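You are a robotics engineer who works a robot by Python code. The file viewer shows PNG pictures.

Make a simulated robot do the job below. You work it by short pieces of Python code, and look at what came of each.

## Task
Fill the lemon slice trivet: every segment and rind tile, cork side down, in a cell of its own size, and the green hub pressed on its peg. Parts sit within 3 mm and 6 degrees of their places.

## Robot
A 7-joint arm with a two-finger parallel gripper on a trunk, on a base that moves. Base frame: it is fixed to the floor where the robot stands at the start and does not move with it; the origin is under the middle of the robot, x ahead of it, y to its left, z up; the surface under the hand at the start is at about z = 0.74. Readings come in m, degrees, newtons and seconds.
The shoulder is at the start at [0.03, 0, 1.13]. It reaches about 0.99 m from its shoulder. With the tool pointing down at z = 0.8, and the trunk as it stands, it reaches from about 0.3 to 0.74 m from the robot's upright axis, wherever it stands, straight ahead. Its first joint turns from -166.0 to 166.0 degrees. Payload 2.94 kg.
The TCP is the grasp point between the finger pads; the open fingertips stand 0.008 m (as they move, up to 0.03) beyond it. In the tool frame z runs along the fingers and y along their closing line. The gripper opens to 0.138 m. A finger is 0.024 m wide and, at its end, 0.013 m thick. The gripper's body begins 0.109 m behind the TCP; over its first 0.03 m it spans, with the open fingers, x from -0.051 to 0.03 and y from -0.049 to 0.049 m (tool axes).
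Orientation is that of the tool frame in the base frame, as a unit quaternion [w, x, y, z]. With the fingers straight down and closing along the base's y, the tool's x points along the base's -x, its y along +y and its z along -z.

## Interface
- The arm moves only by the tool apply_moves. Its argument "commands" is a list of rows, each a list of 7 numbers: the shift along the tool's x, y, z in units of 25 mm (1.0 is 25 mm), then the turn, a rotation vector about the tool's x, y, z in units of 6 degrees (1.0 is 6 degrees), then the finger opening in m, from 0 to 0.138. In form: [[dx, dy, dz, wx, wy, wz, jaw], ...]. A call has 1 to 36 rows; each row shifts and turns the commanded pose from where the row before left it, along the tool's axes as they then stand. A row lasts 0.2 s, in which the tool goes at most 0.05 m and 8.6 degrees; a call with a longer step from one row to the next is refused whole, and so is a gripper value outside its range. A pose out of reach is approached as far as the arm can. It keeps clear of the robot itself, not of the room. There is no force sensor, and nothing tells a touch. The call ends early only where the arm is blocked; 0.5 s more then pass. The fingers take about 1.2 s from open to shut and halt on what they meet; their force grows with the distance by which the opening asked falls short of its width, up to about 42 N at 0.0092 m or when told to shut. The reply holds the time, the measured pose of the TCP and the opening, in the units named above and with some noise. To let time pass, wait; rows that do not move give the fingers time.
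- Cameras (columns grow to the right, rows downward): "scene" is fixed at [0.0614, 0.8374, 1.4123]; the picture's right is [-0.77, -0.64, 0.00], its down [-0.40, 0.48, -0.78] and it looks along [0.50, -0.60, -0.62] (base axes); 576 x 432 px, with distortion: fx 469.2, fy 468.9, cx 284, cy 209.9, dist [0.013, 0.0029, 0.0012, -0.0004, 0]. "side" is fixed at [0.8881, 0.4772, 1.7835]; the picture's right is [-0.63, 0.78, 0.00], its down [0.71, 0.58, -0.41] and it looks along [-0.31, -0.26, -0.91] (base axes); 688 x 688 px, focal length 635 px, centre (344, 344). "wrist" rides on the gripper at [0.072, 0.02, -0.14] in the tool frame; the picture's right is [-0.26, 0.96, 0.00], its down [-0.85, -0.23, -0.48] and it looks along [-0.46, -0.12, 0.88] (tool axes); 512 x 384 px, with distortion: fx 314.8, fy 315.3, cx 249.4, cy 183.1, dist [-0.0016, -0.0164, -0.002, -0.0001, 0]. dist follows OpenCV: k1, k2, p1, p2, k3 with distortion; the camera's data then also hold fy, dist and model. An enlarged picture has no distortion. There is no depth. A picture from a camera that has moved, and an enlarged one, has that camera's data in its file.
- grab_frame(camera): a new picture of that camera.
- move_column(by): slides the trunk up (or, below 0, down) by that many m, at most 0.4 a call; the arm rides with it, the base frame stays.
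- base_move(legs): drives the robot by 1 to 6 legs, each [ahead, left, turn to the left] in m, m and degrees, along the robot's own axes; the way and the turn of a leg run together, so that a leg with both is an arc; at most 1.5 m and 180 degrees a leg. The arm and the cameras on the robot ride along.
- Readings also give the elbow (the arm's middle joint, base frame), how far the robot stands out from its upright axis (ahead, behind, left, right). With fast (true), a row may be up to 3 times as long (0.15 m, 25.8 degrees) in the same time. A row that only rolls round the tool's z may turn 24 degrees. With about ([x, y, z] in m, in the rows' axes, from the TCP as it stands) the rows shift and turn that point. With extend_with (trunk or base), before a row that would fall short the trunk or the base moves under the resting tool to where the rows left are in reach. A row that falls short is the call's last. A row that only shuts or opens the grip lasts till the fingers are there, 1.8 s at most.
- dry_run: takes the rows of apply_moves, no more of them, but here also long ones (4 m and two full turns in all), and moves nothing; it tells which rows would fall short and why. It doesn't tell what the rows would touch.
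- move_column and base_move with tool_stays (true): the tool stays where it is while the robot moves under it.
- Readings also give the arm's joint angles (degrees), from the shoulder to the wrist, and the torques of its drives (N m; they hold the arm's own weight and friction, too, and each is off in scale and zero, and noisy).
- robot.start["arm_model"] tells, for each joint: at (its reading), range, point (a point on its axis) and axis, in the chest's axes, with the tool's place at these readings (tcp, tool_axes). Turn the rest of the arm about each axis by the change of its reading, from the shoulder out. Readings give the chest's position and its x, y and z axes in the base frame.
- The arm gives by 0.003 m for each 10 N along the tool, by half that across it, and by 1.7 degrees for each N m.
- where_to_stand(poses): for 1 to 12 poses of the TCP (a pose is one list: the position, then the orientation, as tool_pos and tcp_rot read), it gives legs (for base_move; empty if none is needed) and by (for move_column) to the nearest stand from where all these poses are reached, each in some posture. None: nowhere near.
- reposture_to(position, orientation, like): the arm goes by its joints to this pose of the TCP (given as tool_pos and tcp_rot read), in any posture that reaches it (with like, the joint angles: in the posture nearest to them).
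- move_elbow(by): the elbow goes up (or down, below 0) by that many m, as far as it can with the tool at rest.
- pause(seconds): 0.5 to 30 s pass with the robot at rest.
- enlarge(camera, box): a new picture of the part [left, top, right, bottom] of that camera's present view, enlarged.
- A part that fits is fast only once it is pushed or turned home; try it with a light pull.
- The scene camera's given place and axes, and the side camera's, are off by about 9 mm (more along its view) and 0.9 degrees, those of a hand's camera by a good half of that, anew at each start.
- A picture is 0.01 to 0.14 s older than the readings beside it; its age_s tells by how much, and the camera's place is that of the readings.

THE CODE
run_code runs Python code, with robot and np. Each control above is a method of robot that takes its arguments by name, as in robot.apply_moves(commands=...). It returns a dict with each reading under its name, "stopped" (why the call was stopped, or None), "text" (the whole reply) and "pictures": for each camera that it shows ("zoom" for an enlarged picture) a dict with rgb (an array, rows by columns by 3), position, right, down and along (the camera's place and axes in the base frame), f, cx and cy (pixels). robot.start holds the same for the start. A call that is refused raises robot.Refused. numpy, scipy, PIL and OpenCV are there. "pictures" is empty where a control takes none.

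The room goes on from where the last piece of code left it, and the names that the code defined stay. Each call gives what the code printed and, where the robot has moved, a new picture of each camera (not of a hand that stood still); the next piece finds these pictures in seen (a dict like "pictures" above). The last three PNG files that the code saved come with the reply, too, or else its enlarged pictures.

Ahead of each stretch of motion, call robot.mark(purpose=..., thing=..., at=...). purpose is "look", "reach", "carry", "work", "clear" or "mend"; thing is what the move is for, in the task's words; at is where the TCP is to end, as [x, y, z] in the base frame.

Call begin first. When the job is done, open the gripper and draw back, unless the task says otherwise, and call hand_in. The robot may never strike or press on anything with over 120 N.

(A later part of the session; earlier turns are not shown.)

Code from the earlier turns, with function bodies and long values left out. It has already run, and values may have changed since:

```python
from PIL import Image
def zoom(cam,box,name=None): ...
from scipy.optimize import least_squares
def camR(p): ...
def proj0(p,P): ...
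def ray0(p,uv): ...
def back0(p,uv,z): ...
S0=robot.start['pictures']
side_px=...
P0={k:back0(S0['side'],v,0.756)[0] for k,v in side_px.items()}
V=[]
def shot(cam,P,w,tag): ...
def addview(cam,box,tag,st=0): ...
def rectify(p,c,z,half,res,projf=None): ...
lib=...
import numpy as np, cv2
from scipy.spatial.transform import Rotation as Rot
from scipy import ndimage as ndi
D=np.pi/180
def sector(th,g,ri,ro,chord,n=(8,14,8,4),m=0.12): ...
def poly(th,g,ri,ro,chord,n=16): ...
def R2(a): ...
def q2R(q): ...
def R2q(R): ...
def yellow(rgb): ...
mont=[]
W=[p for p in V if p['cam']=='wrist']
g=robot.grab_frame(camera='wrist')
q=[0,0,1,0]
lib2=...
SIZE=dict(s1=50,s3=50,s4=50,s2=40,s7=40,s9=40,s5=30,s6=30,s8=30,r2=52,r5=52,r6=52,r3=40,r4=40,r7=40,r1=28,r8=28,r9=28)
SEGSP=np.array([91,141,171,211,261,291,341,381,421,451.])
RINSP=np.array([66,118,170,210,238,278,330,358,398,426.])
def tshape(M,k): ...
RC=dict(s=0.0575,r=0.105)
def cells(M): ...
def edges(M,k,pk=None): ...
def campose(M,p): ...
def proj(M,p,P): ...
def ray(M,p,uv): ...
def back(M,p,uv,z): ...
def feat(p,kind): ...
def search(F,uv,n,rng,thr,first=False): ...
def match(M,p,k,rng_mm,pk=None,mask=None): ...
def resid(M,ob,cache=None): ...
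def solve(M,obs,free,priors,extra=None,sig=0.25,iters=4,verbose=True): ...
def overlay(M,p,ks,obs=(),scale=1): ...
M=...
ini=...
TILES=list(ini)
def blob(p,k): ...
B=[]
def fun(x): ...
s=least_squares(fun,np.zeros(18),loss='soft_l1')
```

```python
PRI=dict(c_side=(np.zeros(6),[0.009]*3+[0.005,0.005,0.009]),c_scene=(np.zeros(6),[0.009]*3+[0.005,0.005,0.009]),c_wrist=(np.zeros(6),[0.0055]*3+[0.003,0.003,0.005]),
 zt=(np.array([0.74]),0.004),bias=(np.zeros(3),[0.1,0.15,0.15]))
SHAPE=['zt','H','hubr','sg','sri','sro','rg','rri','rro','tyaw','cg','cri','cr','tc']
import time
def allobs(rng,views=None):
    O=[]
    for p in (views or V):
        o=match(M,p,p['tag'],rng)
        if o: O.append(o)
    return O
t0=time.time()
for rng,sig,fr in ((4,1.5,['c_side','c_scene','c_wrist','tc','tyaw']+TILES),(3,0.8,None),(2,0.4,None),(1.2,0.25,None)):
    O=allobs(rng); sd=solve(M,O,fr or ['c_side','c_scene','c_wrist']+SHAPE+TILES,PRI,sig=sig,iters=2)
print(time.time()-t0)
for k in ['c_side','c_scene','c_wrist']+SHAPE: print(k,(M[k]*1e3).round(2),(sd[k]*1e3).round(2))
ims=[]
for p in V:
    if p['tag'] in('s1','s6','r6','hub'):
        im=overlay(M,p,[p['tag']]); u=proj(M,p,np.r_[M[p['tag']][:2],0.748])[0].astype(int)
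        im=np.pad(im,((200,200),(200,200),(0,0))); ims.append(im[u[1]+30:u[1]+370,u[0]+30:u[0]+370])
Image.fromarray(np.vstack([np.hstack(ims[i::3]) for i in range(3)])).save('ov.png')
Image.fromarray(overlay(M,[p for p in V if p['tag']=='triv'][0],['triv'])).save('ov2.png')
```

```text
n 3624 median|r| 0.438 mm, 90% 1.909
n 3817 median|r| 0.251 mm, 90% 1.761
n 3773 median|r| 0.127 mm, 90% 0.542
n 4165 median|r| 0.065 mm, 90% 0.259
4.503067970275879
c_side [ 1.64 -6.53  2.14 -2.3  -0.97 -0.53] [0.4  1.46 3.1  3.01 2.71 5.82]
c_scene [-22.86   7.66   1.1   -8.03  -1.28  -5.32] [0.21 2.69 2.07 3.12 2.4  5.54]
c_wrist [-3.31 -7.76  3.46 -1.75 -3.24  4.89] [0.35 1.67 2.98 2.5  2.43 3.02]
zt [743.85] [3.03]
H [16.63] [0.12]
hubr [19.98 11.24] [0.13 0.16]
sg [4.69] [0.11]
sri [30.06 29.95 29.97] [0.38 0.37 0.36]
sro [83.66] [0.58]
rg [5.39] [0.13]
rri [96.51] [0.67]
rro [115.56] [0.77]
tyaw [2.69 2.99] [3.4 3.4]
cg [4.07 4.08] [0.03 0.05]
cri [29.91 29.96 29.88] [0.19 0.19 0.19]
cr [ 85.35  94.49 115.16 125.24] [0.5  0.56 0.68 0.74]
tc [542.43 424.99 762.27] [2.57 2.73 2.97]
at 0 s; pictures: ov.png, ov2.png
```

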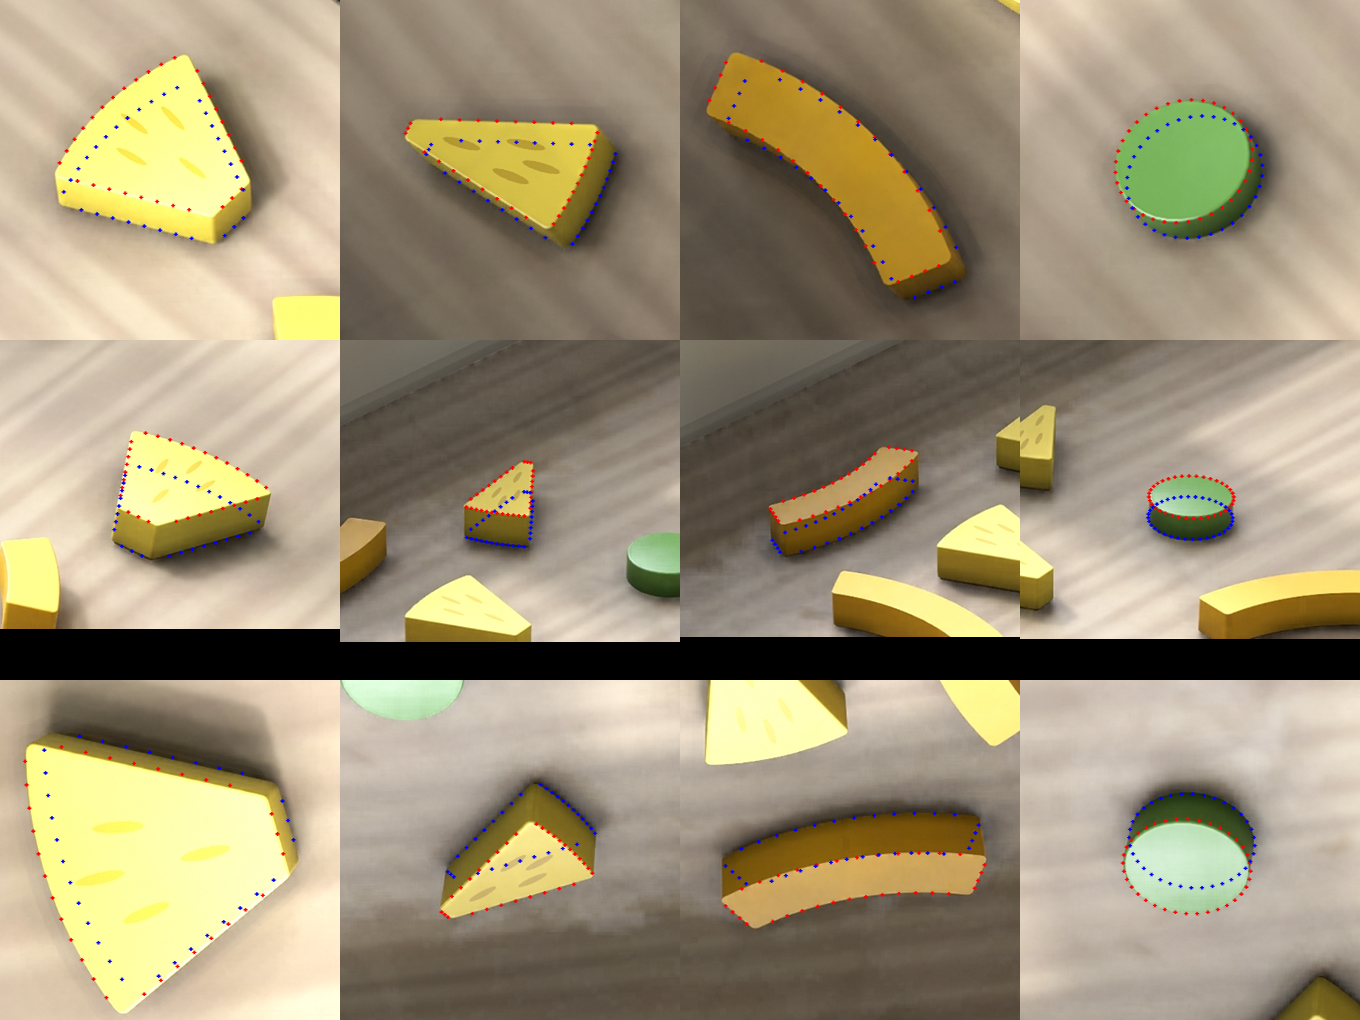

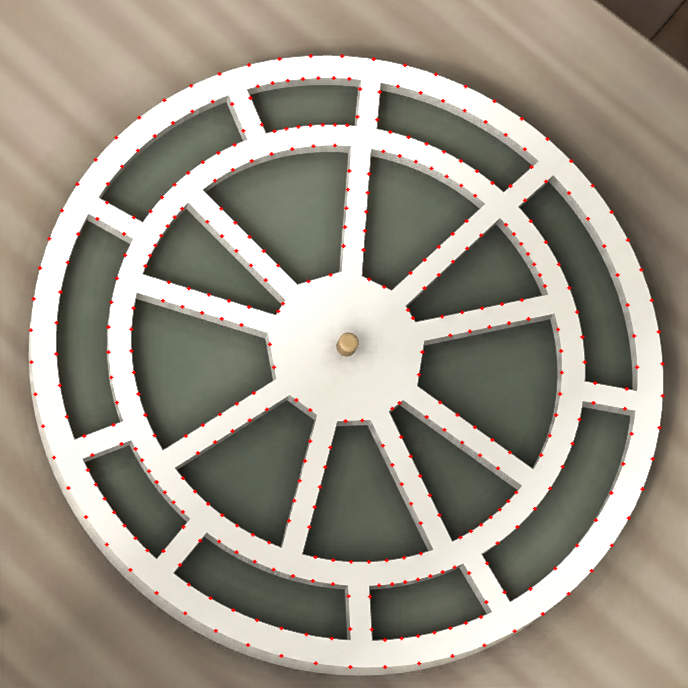

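```python
for rng,sig in ((1.0,0.2),(1.0,0.15)):
    O=allobs(rng); sd=solve(M,O,['c_side','c_scene','c_wrist']+SHAPE+TILES,PRI,sig=sig,iters=2)
for k in ['c_side','c_scene','c_wrist']+SHAPE: print(k,(M[k]*1e3).round(2))
TV=[p for p in V if p['tag']=='triv']
P,N,K=edges(M,'triv'); P=P[:-60];N=N[:-60]
dz=np.arange(-0.003,0.016,0.00025)
for p in TV:
    R,C=campose(M,p); v=C-P; v/=np.linalg.norm(v,axis=1)[:,None]; face=(v[:,:2]*N).sum(1)
    use=face>0.8*face.max(); uv=proj(M,p,P); H,W=p['rgb'].shape[:2]; use&=(uv[:,0]>10)&(uv[:,0]<W-10)&(uv[:,1]>10)&(uv[:,1]<H-40)
    if use.sum()<3: continue
    pr=[]
    for d in dz:
        u=proj(M,p,P[use]-[0,0,d])-0.5; pr.append(np.median(ndi.map_coordinates(p['rgb'][...,0].astype(float),[u[:,1],u[:,0]],order=1)))
    g=-np.gradient(pr); j=np.argmax(g*(dz>0.003)); print(p['cam'],use.sum(),'depth',dz[j].round(5),np.round(pr[::4]))
ps=addview('scene',[212,266,260,302],'peg'); ps2=addview('side',[420,400,476,456],'peg')
im=ps['rgb'].copy()
for h in (0,0.005,0.010):
    a=np.arange(12)*30*D
    for u in proj(M,ps,M['tc']+np.c_[0.004*np.cos(a),0.004*np.sin(a),np.full(12,h)]): cv2.circle(im,tuple(u.astype(int)),1,(255,0,0),-1)
Image.fromarray(np.hstack([ps['rgb'],im])).save('ov.png')
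Image.fromarray(TV[7]['rgb']).resize((1152,870)).save('ov2.png')
```

```text
n 4174 median|r| 0.045 mm, 90% 0.258
n 4177 median|r| 0.044 mm, 90% 0.262
c_side [ 2.14 -6.17  1.95 -2.14 -1.39 -0.62]
c_scene [-23.34   7.94   0.88  -7.79  -0.8   -5.25]
c_wrist [-3.54 -7.47  3.14 -1.66 -2.95  4.92]
zt [743.74]
H [16.63]
hubr [19.97 11.26]
sg [4.57]
sri [29.73 29.56 29.64]
sro [83.33]
rg [5.37]
rri [96.46]
rro [115.51]
tyaw [2.52 2.66]
cg [4.06 4.07]
cri [29.9  29.89 29.89]
cr [ 85.34  94.46 115.14 125.21]
tc [542.72 424.91 762.34]
side 30 depth 0.0075 [254. 255. 253. 216. 181. 177. 173. 170. 166. 167. 158. 104.  80.  81.
  84.  85.  84.  86.  87.]
scene 50 depth 0.00775 [255. 254. 255. 169.  72.  74.  70.  64.  61.  57.  54.  38.  38.  42.
  50.  62.  68.  74.  79.]
side 19 depth 0.0075 [255. 255. 255. 217. 181. 188. 181. 174. 168. 168. 157. 102.  80.  83.
  86.  87.  88.  91.  92.]
side 30 depth 0.0075 [255. 255. 255. 215. 183. 183. 175. 166. 161. 163. 152. 100.  74.  78.
  80.  83.  86.  87.  90.]
side 5 depth 0.0075 [235. 235. 234. 205. 180. 177. 172. 162. 156. 156. 149.  88.  59.  62.
  65.  66.  68.  69.  70.]
scene 37 depth 0.00775 [254. 255. 255. 159.  86.  81.  73.  66.  60.  55.  54.  32.  31.  39.
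  50.  62.  69.  76.  80.]
scene 21 depth 0.00775 [252. 252. 253. 178.  79.  77.  71.  64.  58.  54.  51.  28.  25.  29.
  36.  44.  55.  63.  71.]
scene 32 depth 0.00775 [255. 255. 255. 171.  87.  82.  74.  66.  61.  56.  53.  33.  36.  42.
  52.  64.  76.  87.  93.]
scene 18 depth 0.0075 [254. 253. 255. 158.  83.  79.  73.  66.  61.  54.  53.  30.  28.  33.
  40.  49.  56.  64.  69.]
wrist 4 depth 0.00775 [248. 249. 250. 181. 129. 122. 116. 112. 104.  97.  92.  67.  68.  75.
  80.  85.  89.  92.  93.]
wrist 6 depth 0.00775 [255. 255. 255. 189. 117. 113. 107. 101.  93.  90.  91.  62.  69.  79.
  84.  87.  92.  95.  98.]
at 0 s; pictures: ov.png, ov2.png
```

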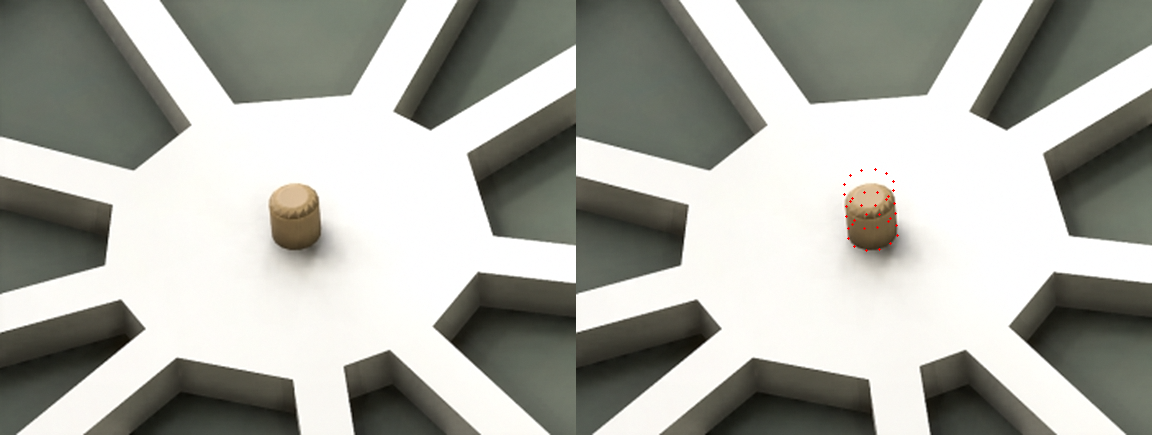

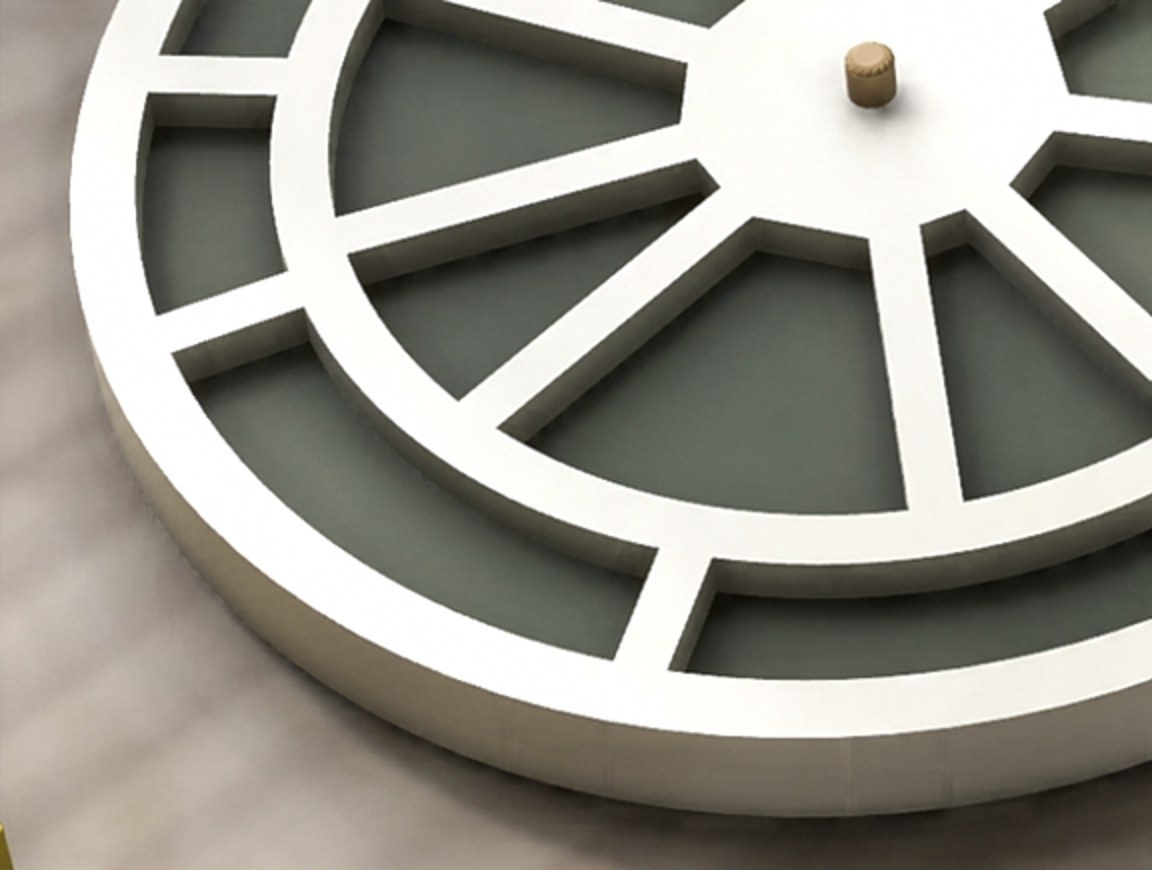

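```python
pa=addview('side',[300,0,600,300],'robot'); pb=addview('scene',[376,150,576,432],'robot')
for p in S0: S0[p]['cam']=p; S0[p]['st']=0
print(back(M,S0['side'],[(209,122),(643,447),(430,287)],M['zt'][0]))
print(back(M,S0['scene'],[(505,170),(215,431),(400,265)],M['zt'][0]))
for k in TILES: print(k,M[k][:2].round(4),round(M[k][2]/D,1))
```

```text
[[ 0.31031896 -0.3523882   0.74373664]
 [ 0.35809712  0.69886436  0.74373664]
 [ 0.33653882  0.24267792  0.74373664]]
[[ 0.30546067 -0.34928939  0.74373664]
 [ 0.3732707   0.6420454   0.74373664]
 [ 0.33922939  0.15643174  0.74373664]]
s1 [ 0.4071 -0.0081] -92.5
s2 [ 0.5562 -0.0951] -118.5
s3 [0.523  0.0407] -61.6
s4 [0.4293 0.1672] 144.6
s5 [0.6524 0.0506] -49.6
s6 [ 0.837  -0.0936] 112.1
s7 [0.7758 0.0055] 2.2
s8 [0.5448 0.6285] 80.5
s9 [0.6502 0.6323] 175.1
r1 [0.4219 0.0759] -145.5
r2 [ 0.6554 -0.0583] -36.8
r3 [0.5848 0.1595] -1.1
r4 [0.674  0.1816] -161.6
r5 [0.7696 0.0718] -87.2
r6 [0.8628 0.0159] 177.7
r7 [0.7326 0.3503] -170.8
r8 [0.4654 0.627 ] -126.3
r9 [0.7317 0.6135] 96.7
hub [ 0.745  -0.0995] 0.0
at 0 s; pictures: 096_zoom.png, 097_zoom.png
```

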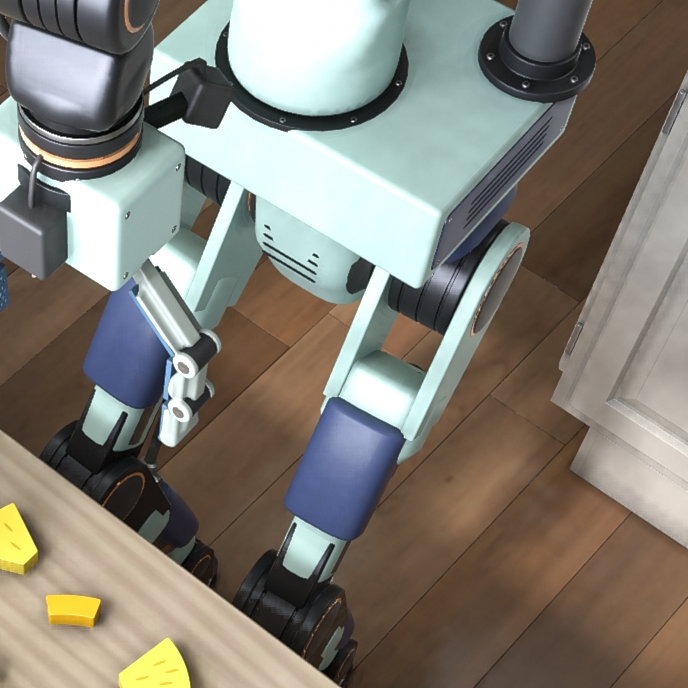

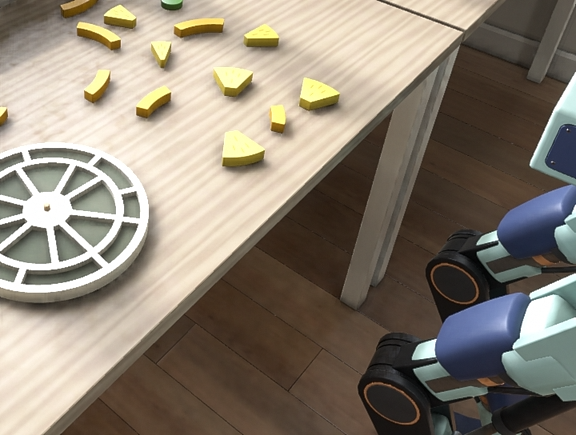

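```python
def tri(pairs):
    A=np.zeros((3,3));b=np.zeros(3);L=[]
    for p,uv in pairs:
        C,d=ray(M,p,uv); d=d[0]/np.linalg.norm(d[0]); Q=np.eye(3)-np.outer(d,d); A+=Q;b+=Q@C;L.append((Q,C))
    X=np.linalg.solve(A,b); return X,[round(float(np.linalg.norm(Q@(X-C))*1e3),2) for Q,C in L]
print('torso low corner',tri([(pa,(420,285)),(pb,(531,163))]))
print('torso top corner',tri([(pa,(440,212)),(pb,(563,88))]))
print('right knee',tri([(pa,(125,497)),(pb,(455,283))]))
print('left thigh cover top', tri([(pa,(402,440)),(pb,(522,340))]))
print('left thigh cover low', tri([(pa,(355,538)),(pb,(455,385))]))
print('leg foot',back(M,pb,(352,308),0.0))
am=robot.start['arm_model']
def fk(q):
    R=np.array(am['tool_axes'],float).T; p=np.array(am['tcp'],float)
    if abs(np.linalg.det(R)-1)>0.01: print('det')
    for i in range(6,-1,-1):
        Q=Rot.from_rotvec(np.array(am['axis'][i])*(q[i]-am['at'][i])*D).as_matrix(); a=np.array(am['point'][i])
        p=a+Q@(p-a); R=Q@R
    return p,R
def Rdown(psi):
    # tool x at heading psi (deg); psi=180 is the start
    c,s=np.cos(psi*D),np.sin(psi*D); return np.array([[c,s,0],[s,-c,0],[0,0,-1.]])
def ik(pos,R,chest,q0=None):
    q0=np.array(q0 if q0 is not None else am['at'],float); lo,hi=np.array(am['range']).T
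    def f(q):
        p,Q=fk(q); return np.r_[(p+chest-pos)*1e3,Rot.from_matrix(Q@R.T).as_rotvec()/D*3,(q[[2,4]])*0.002]
    s=least_squares(f,np.clip(q0,lo+1,hi-1),bounds=(lo,hi)); return s.x,np.linalg.norm(s.fun[:6])
for zc in (1.13,1.08,1.03):
  for r in (0.30,0.35,0.68,0.70,0.72,0.74,0.76):
    q,e=ik(np.array([r,0,0.785]),Rdown(180),np.array([0,0,zc])); print(zc,r,q.round(0),round(e,2))
```

```text
torso low corner (array([0.10138856, 0.16111941, 0.91421108]), [0.09, 0.09])
torso top corner (array([0.10677327, 0.16090692, 1.00139625]), [6.93, 6.93])
right knee (array([ 0.14151668, -0.08535747,  0.45444815]), [1.58, 1.58])
left thigh cover top (array([0.03810933, 0.1593788 , 0.66569064]), [5.96, 5.96])
left thigh cover low (array([0.07574958, 0.15888769, 0.53424567]), [0.32, 0.32])
leg foot [[ 0.33516492 -0.297249    0.        ]]
1.13 0.3 [ -0.  35.   0. 145.   0.   0.  -0.] 0.0
1.13 0.35 [ -0.  36.   0. 136.   0.   7.  -0.] 0.0
1.13 0.68 [-0. 68. -0. 58. -0. 54. -0.] 0.0
1.13 0.7 [-0. 72. -0. 49. -0. 59. -0.] 0.0
1.13 0.72 [-0. 77. -0. 38. -0. 65. -0.] 0.0
1.13 0.74 [-0. 90. -1. 11.  1. 78. -0.] 0.24
1.13 0.76 [-1. 90. -5. 11.  6. 76. -1.] 10.94
1.08 0.3 [ -0.  24.   0. 146.   0.  10.  -0.] 0.0
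1.08 0.35 [ -0.  27.  -0. 138.  -0.  15.  -0.] 0.0
1.08 0.68 [-0. 63. -0. 59. -0. 58. -0.] 0.0
1.08 0.7 [-0. 67. -0. 51. -0. 62. -0.] 0.0
1.08 0.72 [-0. 72. -0. 40. -0. 68. -0.] 0.0
1.08 0.74 [-0. 81. -0. 21. -0. 77. -0.] 0.0
1.08 0.76 [ -1.  87. -10.  11.  11.  80.  -1.] 9.13
1.03 0.3 [ -0.  13.  -0. 146.  -0.  21.  -0.] 0.0
1.03 0.35 [ -0.  18.  -0. 138.  -0.  24.  -0.] 0.0
1.03 0.68 [-0. 58. -0. 59. -0. 62. -0.] 0.0
1.03 0.7 [-0. 63. -0. 51. -0. 67. -0.] 0.0
1.03 0.72 [-0. 68. -0. 40. -0. 72. -0.] 0.0
1.03 0.74 [-0. 77. -0. 21. -0. 81. -0.] 0.0
1.03 0.76 [ -1.  83. -10.  11.  10.  84.  -1.] 9.19
at 0 s; pictures: none, as the robot has not moved
```

```python
tcp0=np.array(robot.start['tool_pos']); R0=q2R(robot.start['tcp_rot'])
def padpts(op,ext,L=0.03):
    return np.array([[x,s*op/2,z] for s in(-1,1) for z in (ext,) for x in(-0.012,0.012)])
PP=padpts(0.1381,0.008)@R0.T+tcp0
ims=[];FV={}
for cam,w in (('wrist',84),('scene',48),('side',56)):
    row=[]
    for j in (0,1):
        c=proj(M,S0[cam],PP[2*j:2*j+2]).mean(0); H,W=S0[cam]['rgb'].shape[:2]; h=w*H/W
        p=addview(cam,[c[0]-w/2,c[1]-h/2,c[0]+w/2,c[1]+h/2],'finger'); FV[cam,j]=p
        im=p['rgb'].copy()
        for u in proj(M,p,PP[2*j:2*j+2]): cv2.circle(im,tuple(u.astype(int)),3,(255,0,0),-1)
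        print(cam,j,proj(M,p,PP[2*j:2*j+2]).round(0).tolist())
        row.append(im)
    Image.fromarray(np.hstack(row)).save('f_%s.png'%cam)
def plane(p,a,b):
    C,d=ray(M,p,[a,b]); n=np.cross(d[0],d[1]); n/=np.linalg.norm(n); return n,n@C
for (a,b) in (([(0,365),(345,688)],[(0,192),(376,50)]),):
    n1,d1=plane(S0['side'],*a); n2,d2=plane(S0['scene'],*b)
    for y in (-0.1,0.3,0.6): print('sill',np.linalg.solve(np.array([n1,n2,[0,1,0]]),[d1,d2,y]))
```

```text
wrist 0 [[320.0, 305.0], [201.0, 85.0]]
wrist 1 [[267.0, 329.0], [251.0, 58.0]]
scene 0 [[231.0, 207.0], [368.0, 244.0]]
scene 1 [[222.0, 204.0], [366.0, 250.0]]
side 0 [[278.0, 407.0], [411.0, 284.0]]
side 1 [[279.0, 413.0], [409.0, 280.0]]
sill [ 0.93568904 -0.1         0.87618709]
sill [0.93838328 0.3        0.89751324]
sill [0.94040396 0.6        0.91350785]
at 0 s; pictures: f_wrist.png, f_scene.png, f_side.png
```

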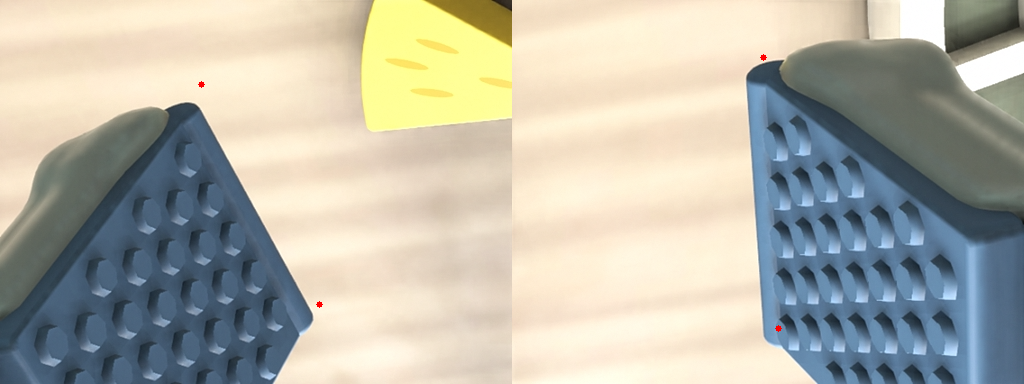

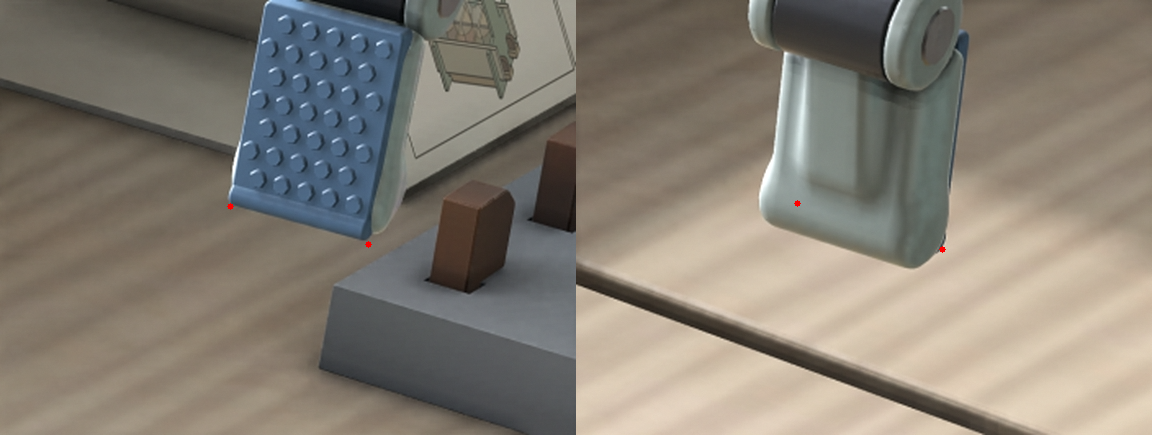

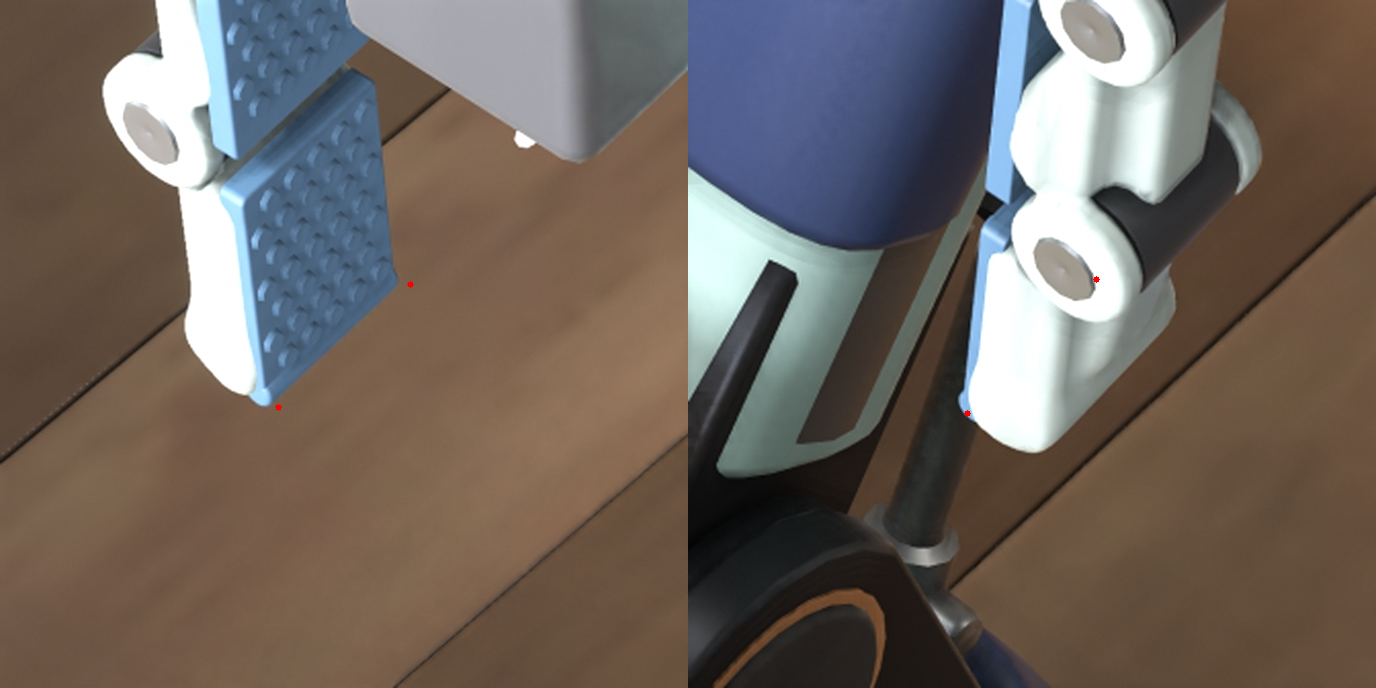

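```python
q1=addview('scene',[0,0,400,300],'sill'); q2=addview('side',[0,330,358,688],'sill'); q3=addview('wrist',[100,234,500,384],'sill')
```

```text
at 0 s; pictures: 104_zoom.png, 105_zoom.png, 106_zoom.png
```

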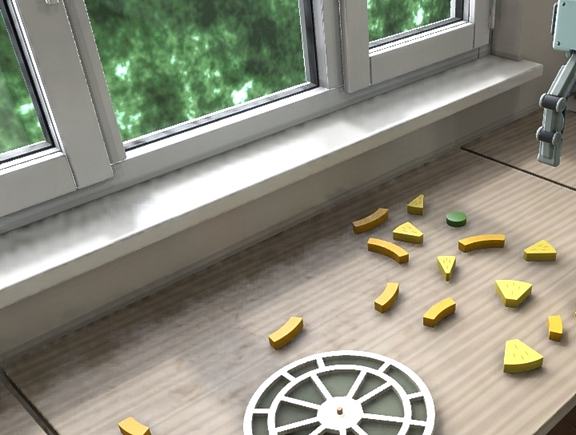

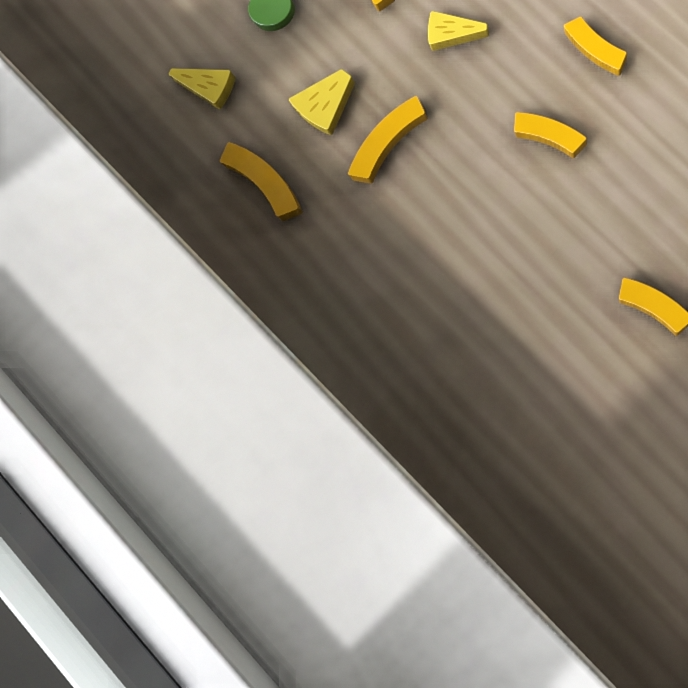

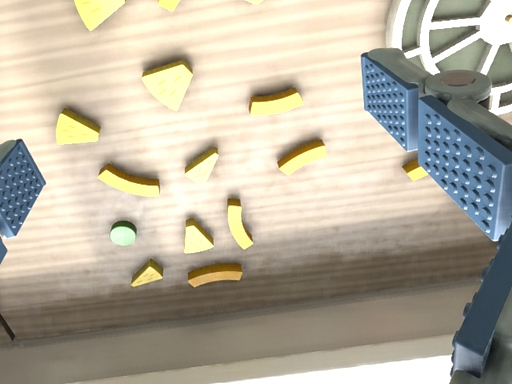

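```python
n1,d1=plane(q2,(0,54),(612,688))
for nm,b in (('top',[(0,290),(541,66)]),('low',[(0,307),(541,75)])):
    n2,d2=plane(q1,*b)
    for y in (-0.1,0.02,0.3,0.6): print('sill',nm,np.linalg.solve(np.array([n1,n2,[0,1,0]]),[d1,d2,y]).round(3))
for i,(typ,th,a,sh) in enumerate(cells(M)): print(i,typ,th,round(a/D%360,1))
def wrap(a): return (a+180)%360-180
for st in ((0.08,0.15),(0.10,0.18),(0.17,0.16),(0.18,0.16),(0.19,0.17)):
    print(st,{k:round(float(np.linalg.norm(M[k][:2]-st)),3) for k in TILES},np.linalg.norm(M['tc'][:2]-st).round(3))
import inspect
print([x for x in dir(robot) if not x.startswith('_')])
print(robot.dry_run(commands=[[0,0,1,0,0,0,0.07]]*3))
```

```text
sill top [ 0.931 -0.1    0.881]
sill top [0.937 0.02  0.881]
sill top [0.952 0.3   0.881]
sill top [0.968 0.6   0.881]
sill low [ 0.933 -0.1    0.856]
sill low [0.939 0.02  0.856]
sill low [0.954 0.3   0.856]
sill low [0.97  0.6   0.856]
0 s 50 116.1
1 s 30 156.1
2 s 40 191.1
3 s 50 236.1
4 s 30 276.1
5 s 50 316.1
6 s 40 1.1
7 s 40 41.1
8 s 30 76.1
9 r 52 92.2
10 r 52 144.2
11 r 40 190.2
12 r 28 224.2
13 r 40 258.2
14 r 52 304.2
15 r 28 344.2
16 r 40 18.2
17 r 28 52.2
(0.08, 0.15) {'s1': 0.363, 's2': 0.536, 's3': 0.456, 's4': 0.35, 's5': 0.581, 's6': 0.795, 's7': 0.711, 's8': 0.667, 's9': 0.747, 'r1': 0.35, 'r2': 0.612, 'r3': 0.505, 'r4': 0.595, 'r5': 0.694, 'r6': 0.794, 'r7': 0.683, 'r8': 0.613, 'r9': 0.8, 'hub': 0.71} 0.538
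(0.1, 0.18) {'s1': 0.36, 's2': 0.533, 's3': 0.445, 's4': 0.33, 's5': 0.567, 's6': 0.786, 's7': 0.698, 's8': 0.632, 's9': 0.712, 'r1': 0.338, 'r2': 0.604, 'r3': 0.485, 'r4': 0.574, 'r5': 0.678, 'r6': 0.78, 'r7': 0.655, 'r8': 0.577, 'r9': 0.766, 'hub': 0.703} 0.506
(0.17, 0.16) {'s1': 0.291, 's2': 0.463, 's3': 0.373, 's4': 0.259, 's5': 0.495, 's6': 0.714, 's7': 0.625, 's8': 0.6, 's9': 0.674, 'r1': 0.266, 'r2': 0.532, 'r3': 0.415, 'r4': 0.504, 'r5': 0.606, 'r6': 0.708, 'r7': 0.594, 'r8': 0.553, 'r9': 0.722, 'hub': 0.631} 0.457
(0.18, 0.16) {'s1': 0.283, 's2': 0.455, 's3': 0.363, 's4': 0.249, 's5': 0.485, 's6': 0.704, 's7': 0.616, 's8': 0.594, 's9': 0.666, 'r1': 0.256, 'r2': 0.523, 'r3': 0.405, 'r4': 0.494, 'r5': 0.596, 'r6': 0.698, 'r7': 0.584, 'r8': 0.547, 'r9': 0.714, 'hub': 0.622} 0.449
(0.19, 0.17) {'s1': 0.281, 's2': 0.452, 's3': 0.357, 's4': 0.239, 's5': 0.478, 's6': 0.699, 's7': 0.608, 's8': 0.58, 's9': 0.652, 'r1': 0.25, 'r2': 0.518, 'r3': 0.395, 'r4': 0.484, 'r5': 0.588, 'r6': 0.69, 'r7': 0.572, 'r8': 0.534, 'r9': 0.7, 'hub': 0.617} 0.435
['Refused', 'start']
{'stopped': None, 'text': 'every row is in reach', 'every row is in reach': '', 'pictures': {}}
at 0 s; pictures: scene, wrist, side
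```

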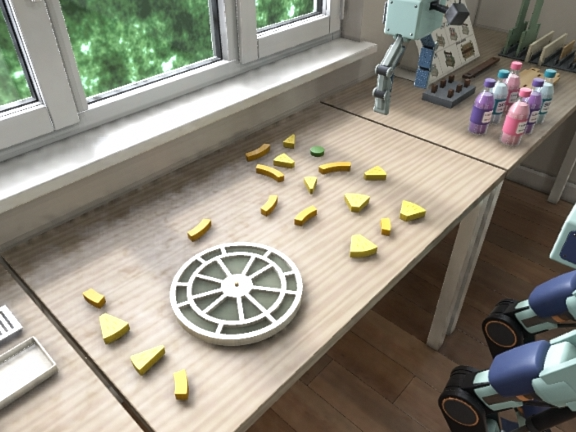

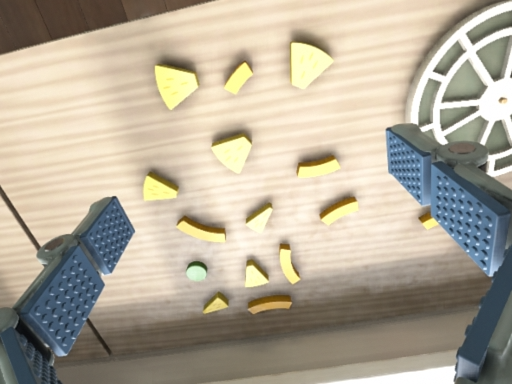

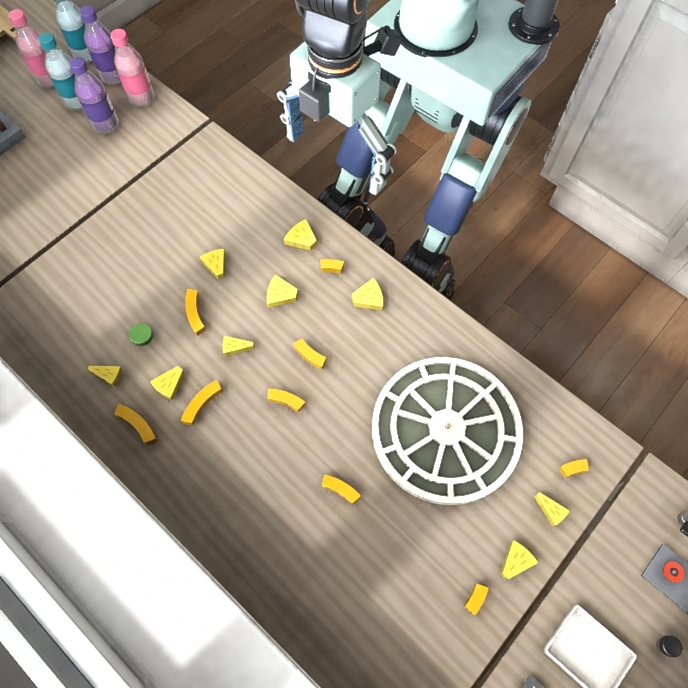

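```python
lib3=r'''
def psi_of(R): return np.arctan2(R[1,0],R[0,0])/D%360
def ramp(L,a0=0.3,a1=0.22):
    """row ends (in units of full-speed rows) for a way of length L, with soft start and stop"""
    for n in range(1,200):
        i=np.arange(n); v=np.minimum(1,np.minimum((i+0.6)*a0,(n-i-0.5)*a1))
        if v.sum()>=L: return np.cumsum(v)/v.sum()*L
def curve(p0,p1,up=0.,down=0.,a=0.,b=0.):
    """straight up, a Bezier arch, straight down; returns points and the share of the turn"""
    z=np.array([0,0,1.]); A=p0+up*z; B=p1+down*z; t=np.linspace(0,1,200)[:,None]
    c1=A+a*z if a else A+(B-A)/3; c2=B+b*z if b else B+(A-B)/3
    mid=(1-t)**3*A+3*(1-t)**2*t*c1+3*(1-t)*t*t*c2+t**3*B
    s=np.r_[0,np.cumsum(np.linalg.norm(np.diff(mid[:,:2],axis=0),axis=1)+1e-9)]; s/=s[-1]
    u=np.linspace(0,1,20)[:,None]
    return np.vstack([p0+(A-p0)*u,mid,B+(p1-B)*u]),np.r_[np.zeros(20),s,np.ones(20)]
def plan(p1,psi1,jaw,up=0.,down=0.,a=0.,b=0.,jaw0=None,vmax=0.045,wmax=8.2,tilt=None,a0=0.3,a1=0.22):
    p0,psi0=CMD['p'],CMD['psi']; P,s=curve(p0,np.array(p1,float),up,down,a,b)
    c=np.r_[0,np.cumsum(np.maximum(np.linalg.norm(np.diff(P,axis=0),axis=1)/vmax,np.diff(s)*abs(psi1-psi0)/wmax)+1e-9)]
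    e=ramp(c[-1],a0,a1); Ps=np.c_[[np.interp(e,c,P[:,i]) for i in range(3)]].T; ss=np.interp(e,c,s); ss[-1]=1
    t0=CMD['tilt']; t1=t0 if tilt is None else np.array(tilt,float)
    return [(Ps[i],psi0+(psi1-psi0)*ss[i],t0+(t1-t0)*ss[i],jaw if (jaw0 is None or ss[i]>0.02) else jaw0) for i in range(len(e))]
def Rcmd(psi,tilt): return Rot.from_rotvec(np.r_[tilt,0]).as_matrix()@Rdown(psi)
def torows(way):
    p,R=CMD['p'],Rcmd(CMD['psi'],CMD['tilt']); rows=[]
    for q,psi,tilt,j in way:
        Q=Rcmd(psi,tilt); rows.append([float(x) for x in np.r_[R.T@(q-p)/0.025,Rot.from_matrix(R.T@Q).as_rotvec()/D/6,j]]); p,R=q,Q
    return rows
def run(way,quiet=False):
    global LAST
    assert len(way)<=36,len(way)
    r=robot.apply_moves(commands=torows(way)); LAST=r
    CMD.update(p=np.array(way[-1][0]),psi=way[-1][1],tilt=np.array(way[-1][2]),jaw=way[-1][3])
    e=(np.array(r['tool_pos'])-CMD['p'])*1e3; w=Rot.from_matrix(q2R(r['tcp_rot'])@Rcmd(CMD['psi'],CMD['tilt']).T).as_rotvec()/D
    LOG.append((dict(CMD),{k:v for k,v in r.items() if k!='pictures'}))
    if not quiet: print('t',r['t'],'rows',len(way),'pos',r['tool_pos'],'err mm',e.round(1),'deg',w.round(2),'open',r['opening'],'q',r['joint angles'],'chest',r['chest position'])
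    if r['stopped']: print('STOPPED',r['stopped']); raise RuntimeError(r['text'])
    return r
def hold(j): return (CMD['p'].copy(),CMD['psi'],CMD['tilt'].copy(),j)
def mark(purpose,thing,at): robot.mark(purpose=purpose,thing=thing,at=[round(float(x),4) for x in at])
'''
open('lib3.py','w').write(lib3); exec(lib3)
CMD=dict(p=np.array([0.4231,0.0908,1.0685]),psi=180.0,tilt=np.zeros(2),jaw=0.138); LOG=[]
tgt=np.r_[M['s5'][:2]+R2(M['s5'][2])@[-0.001,0],0.815]
way=plan(tgt,M['s5'][2]/D%360-90,0.068,b=0.06)
print(len(way),robot.dry_run(commands=torows(way))['text'])
mark('reach','narrow segment',tgt)
r=run(way); print(r['text']); print(r['pictures'].keys())
```

```text
12 every row is in reach
t 2.9 rows 12 pos [0.6534, 0.0521, 0.8151] err mm [1.6 0.7 0.1] deg [-0.07 -0.15 -0.02] open 0.0684 q [-2.2, 60.8, 4.8, 67.6, -5.4, 51.7, -32.5] chest [0.0001, 0.0013, 1.1295]
t: 2.9
tool_pos: [0.6534, 0.0521, 0.8151]
tcp_rot: [0.001, -0.345, 0.939, -0.001]
opening: 0.0684
joint angles: [-2.2, 60.8, 4.8, 67.6, -5.4, 51.7, -32.5]
joint torques: [-0.43, -21.69, -0.2, -5.96, 0.0, 0.03, 0.1]
elbow: [0.3593, 0.015, 1.2769]
joints allow a turn about the tool's z of: [230.0, -160.0]
trunk travel left (down, up): [-0.35, 0.104]
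robot x, y, heading: [0.0042, -0.0023, -0.0]
stands out: [0.708, 0.283, 0.283, 0.283]
chest position: [0.0001, 0.0013, 1.1295]
chest axes: [[1.0, 0.0, 0.0001], [0.0, 1.0, 0.0], [-0.0001, 0.0, 1.0]]
dict_keys([])
at 3 s; pictures: scene, wrist, side
```

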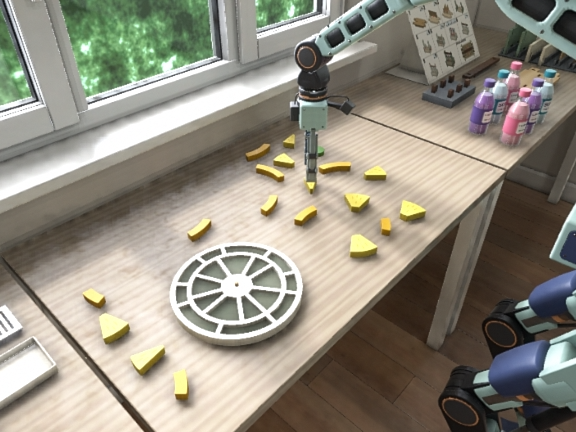

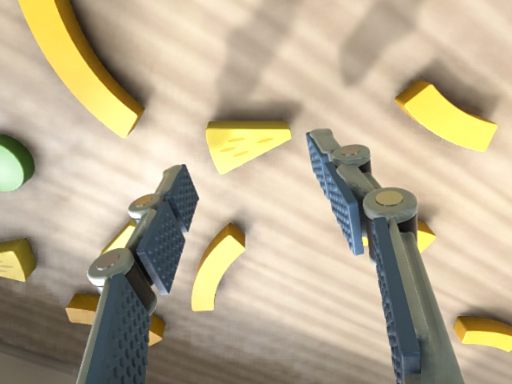

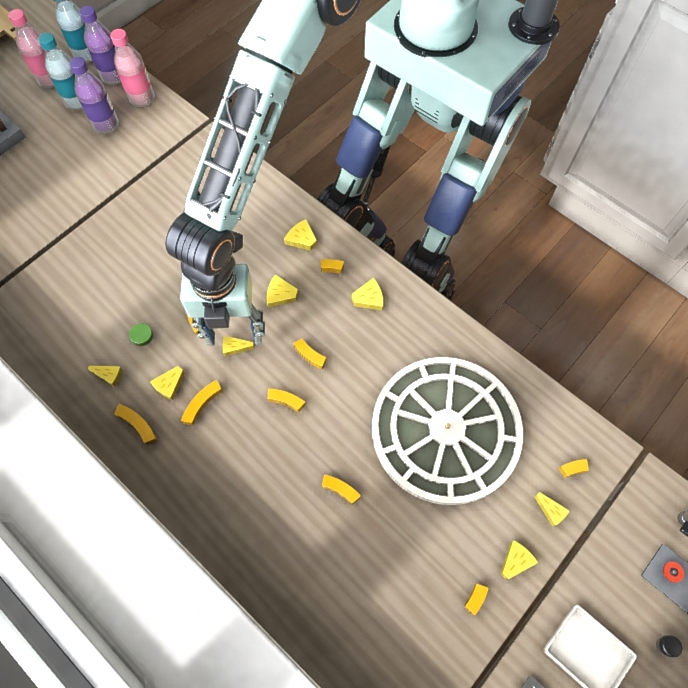

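```python
ST=0; STN={0:dict(r=robot.start,cam=S0['wrist'])}
def station():
    global ST,BASE
    ST+=1; g=robot.grab_frame(camera='wrist')['pictures']['wrist']; g['cam']='wrist'; g['st']=ST; g['tcp']=np.array(LAST['tool_pos'])
    STN[ST]=dict(r=LAST,cam=g,cmd=dict(CMD)); M['st%d'%ST]=np.zeros(6); PRI['st%d'%ST]=(np.zeros(6),[0.0012]*3+[0.0005]*3)
    BASE=dict(wrist=g,side=S0['side'],scene=S0['scene']); return g
def look(cam,pts,tag,margin=8,minw=None):
    b=BASE[cam]; H,W=b['rgb'].shape[:2]; uv=proj(M,b,pts); lo=uv.min(0)-margin; hi=uv.max(0)+margin
    c=(lo+hi)/2
    if not(0<c[0]<W and 0<c[1]<H): return None
    w=max(hi[0]-lo[0],(hi[1]-lo[1])*W/H,minw or W/6); w=int(min(W,np.ceil(w/4)*4)); h=int(round(w*H/W))
    l=int(np.clip(round(c[0]-w/2),0,W-w)); t=int(np.clip(round(c[1]-h/2),0,H-h))
    p=zoom(cam,[l,t,l+w,t+h]); p['cam']=cam; p['tag']=tag; p['st']=ST; p['tcp']=np.array(LAST['tool_pos']); return p
M['st0']=np.zeros(6); PRI['st0']=(np.zeros(6),[0.0012]*3+[0.0005]*3)
for p in V:
    if p['cam']=='wrist': p['tcp']=tcp0
g=station()
for s in STN.values():
    Rt=q2R(s['r']['tcp_rot']); print((Rt.T@(s['cam']['position']-s['r']['tool_pos'])).round(4),(camR(s['cam'])@Rt).round(4).tolist())
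new=[look('wrist',edges(M,k)[0],k,margin=14) for k in ('s5','r2','r3','r5','hub','s6','r7')]
new=[p for p in new if p]
V=[p for p in V if p['tag'] in TILES+['triv']]; V+=new
for rng,sig in ((5,2),(3,1)):
    On=allobs(rng,new); solve(M,On,['st1'],{'st1':(np.zeros(6),[0.005]*3+[0.005]*3)},sig=sig,iters=2)
print(M['st1']*1e3)
for rng,sig in ((1.5,0.4),(1.0,0.2)):
    O=allobs(rng); sd=solve(M,O,['c_side','c_scene','c_wrist','st0','st1']+SHAPE+TILES,PRI,sig=sig,iters=3)
for k in ['c_side','c_scene','c_wrist','st0','st1']+SHAPE: print(k,(M[k]*1e3).round(2),(sd[k]*1e3).round(2))
Image.fromarray(np.hstack([overlay(M,p,[p['tag']]) for p in new[:3]])).save('ov.png')
tcp=np.array(LAST['tool_pos']); Rt=q2R(LAST['tcp_rot'])
PP=padpts(0.0684,0.026)@Rt.T+tcp; F1={}
ims=[]
for cam,mw in (('wrist',84),('scene',48),('side',48)):
    row=[]
    for j in (0,1):
        p=look(cam,PP[2*j:2*j+2],'finger',minw=mw); F1[cam,j]=p; im=p['rgb'].copy()
        for u in proj(M,p,PP[2*j:2*j+2]): cv2.circle(im,tuple(u.astype(int)),3,(255,0,0),-1)
        print(cam,j,proj(M,p,PP[2*j:2*j+2]).round(0).tolist()); row.append(im)
    ims.append(np.hstack(row))
Image.fromarray(np.vstack([np.pad(ims[0],((0,0),(0,128),(0,0))),ims[1]])).save('f1.png'); Image.fromarray(ims[2]).save('f2.png')
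```

```text
[ 0.073   0.0193 -0.1391] [[-0.2626, 0.9649, 0.001], [-0.8478, -0.2303, -0.4777], [-0.4607, -0.1263, 0.8785]]
[ 0.0715  0.0203 -0.1399] [[-0.2612, 0.9653, 0.0], [-0.8487, -0.2296, -0.4764], [-0.4599, -0.1244, 0.8792]]
n 152 median|r| 0.185 mm, 90% 0.426
n 152 median|r| 0.183 mm, 90% 0.426
[-0.65721392  1.53512767 -2.15605366 -0.29205388 -1.41924082  1.61490077]
n 4329 median|r| 0.053 mm, 90% 0.291
n 4329 median|r| 0.047 mm, 90% 0.276
c_side [ 1.99 -5.77  2.49 -0.32 -1.79 -4.15] [0.33 1.4  3.02 1.52 1.49 3.16]
c_scene [-23.32   8.36   1.22  -6.64   0.65 -10.19] [0.17 2.61 2.02 2.46 2.01 2.75]
c_wrist [-4.33 -7.2   2.68 -2.26 -4.09  2.71] [0.92 1.77 2.96 1.31 1.66 2.4 ]
st0 [-0.14 -0.53  1.12 -0.04  0.06 -0.23] [0.93 0.9  0.87 0.48 0.48 0.47]
st1 [-0.01  0.71 -0.81  0.01 -0.11  0.15] [0.89 0.94 0.87 0.48 0.48 0.47]
zt [742.85] [2.55]
H [16.61] [0.07]
hubr [20.07 11.27] [0.07 0.13]
sg [4.65] [0.09]
sri [30.04 29.92 29.98] [0.27 0.27 0.26]
sro [83.93] [0.32]
rg [5.42] [0.11]
rri [96.95] [0.38]
rro [116.09] [0.41]
tyaw [3.09 3.24] [3.31 3.31]
cg [4.08 4.09] [0.02 0.03]
cri [30.03 30.01 30.02] [0.09 0.09 0.09]
cr [ 85.69  94.85 115.62 125.74] [0.22 0.24 0.29 0.32]
tc [540.99 426.35 761.52] [0.99 0.98 2.54]
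wrist 0 [[301.0, 300.0], [216.0, 85.0]]
wrist 1 [[278.0, 309.0], [234.0, 73.0]]
scene 0 [[228.0, 219.0], [341.0, 218.0]]
scene 1 [[228.0, 217.0], [346.0, 217.0]]
side 0 [[336.0, 432.0], [348.0, 250.0]]
side 1 [[336.0, 436.0], [343.0, 255.0]]
at 3 s; pictures: ov.png, f1.png, f2.png
```

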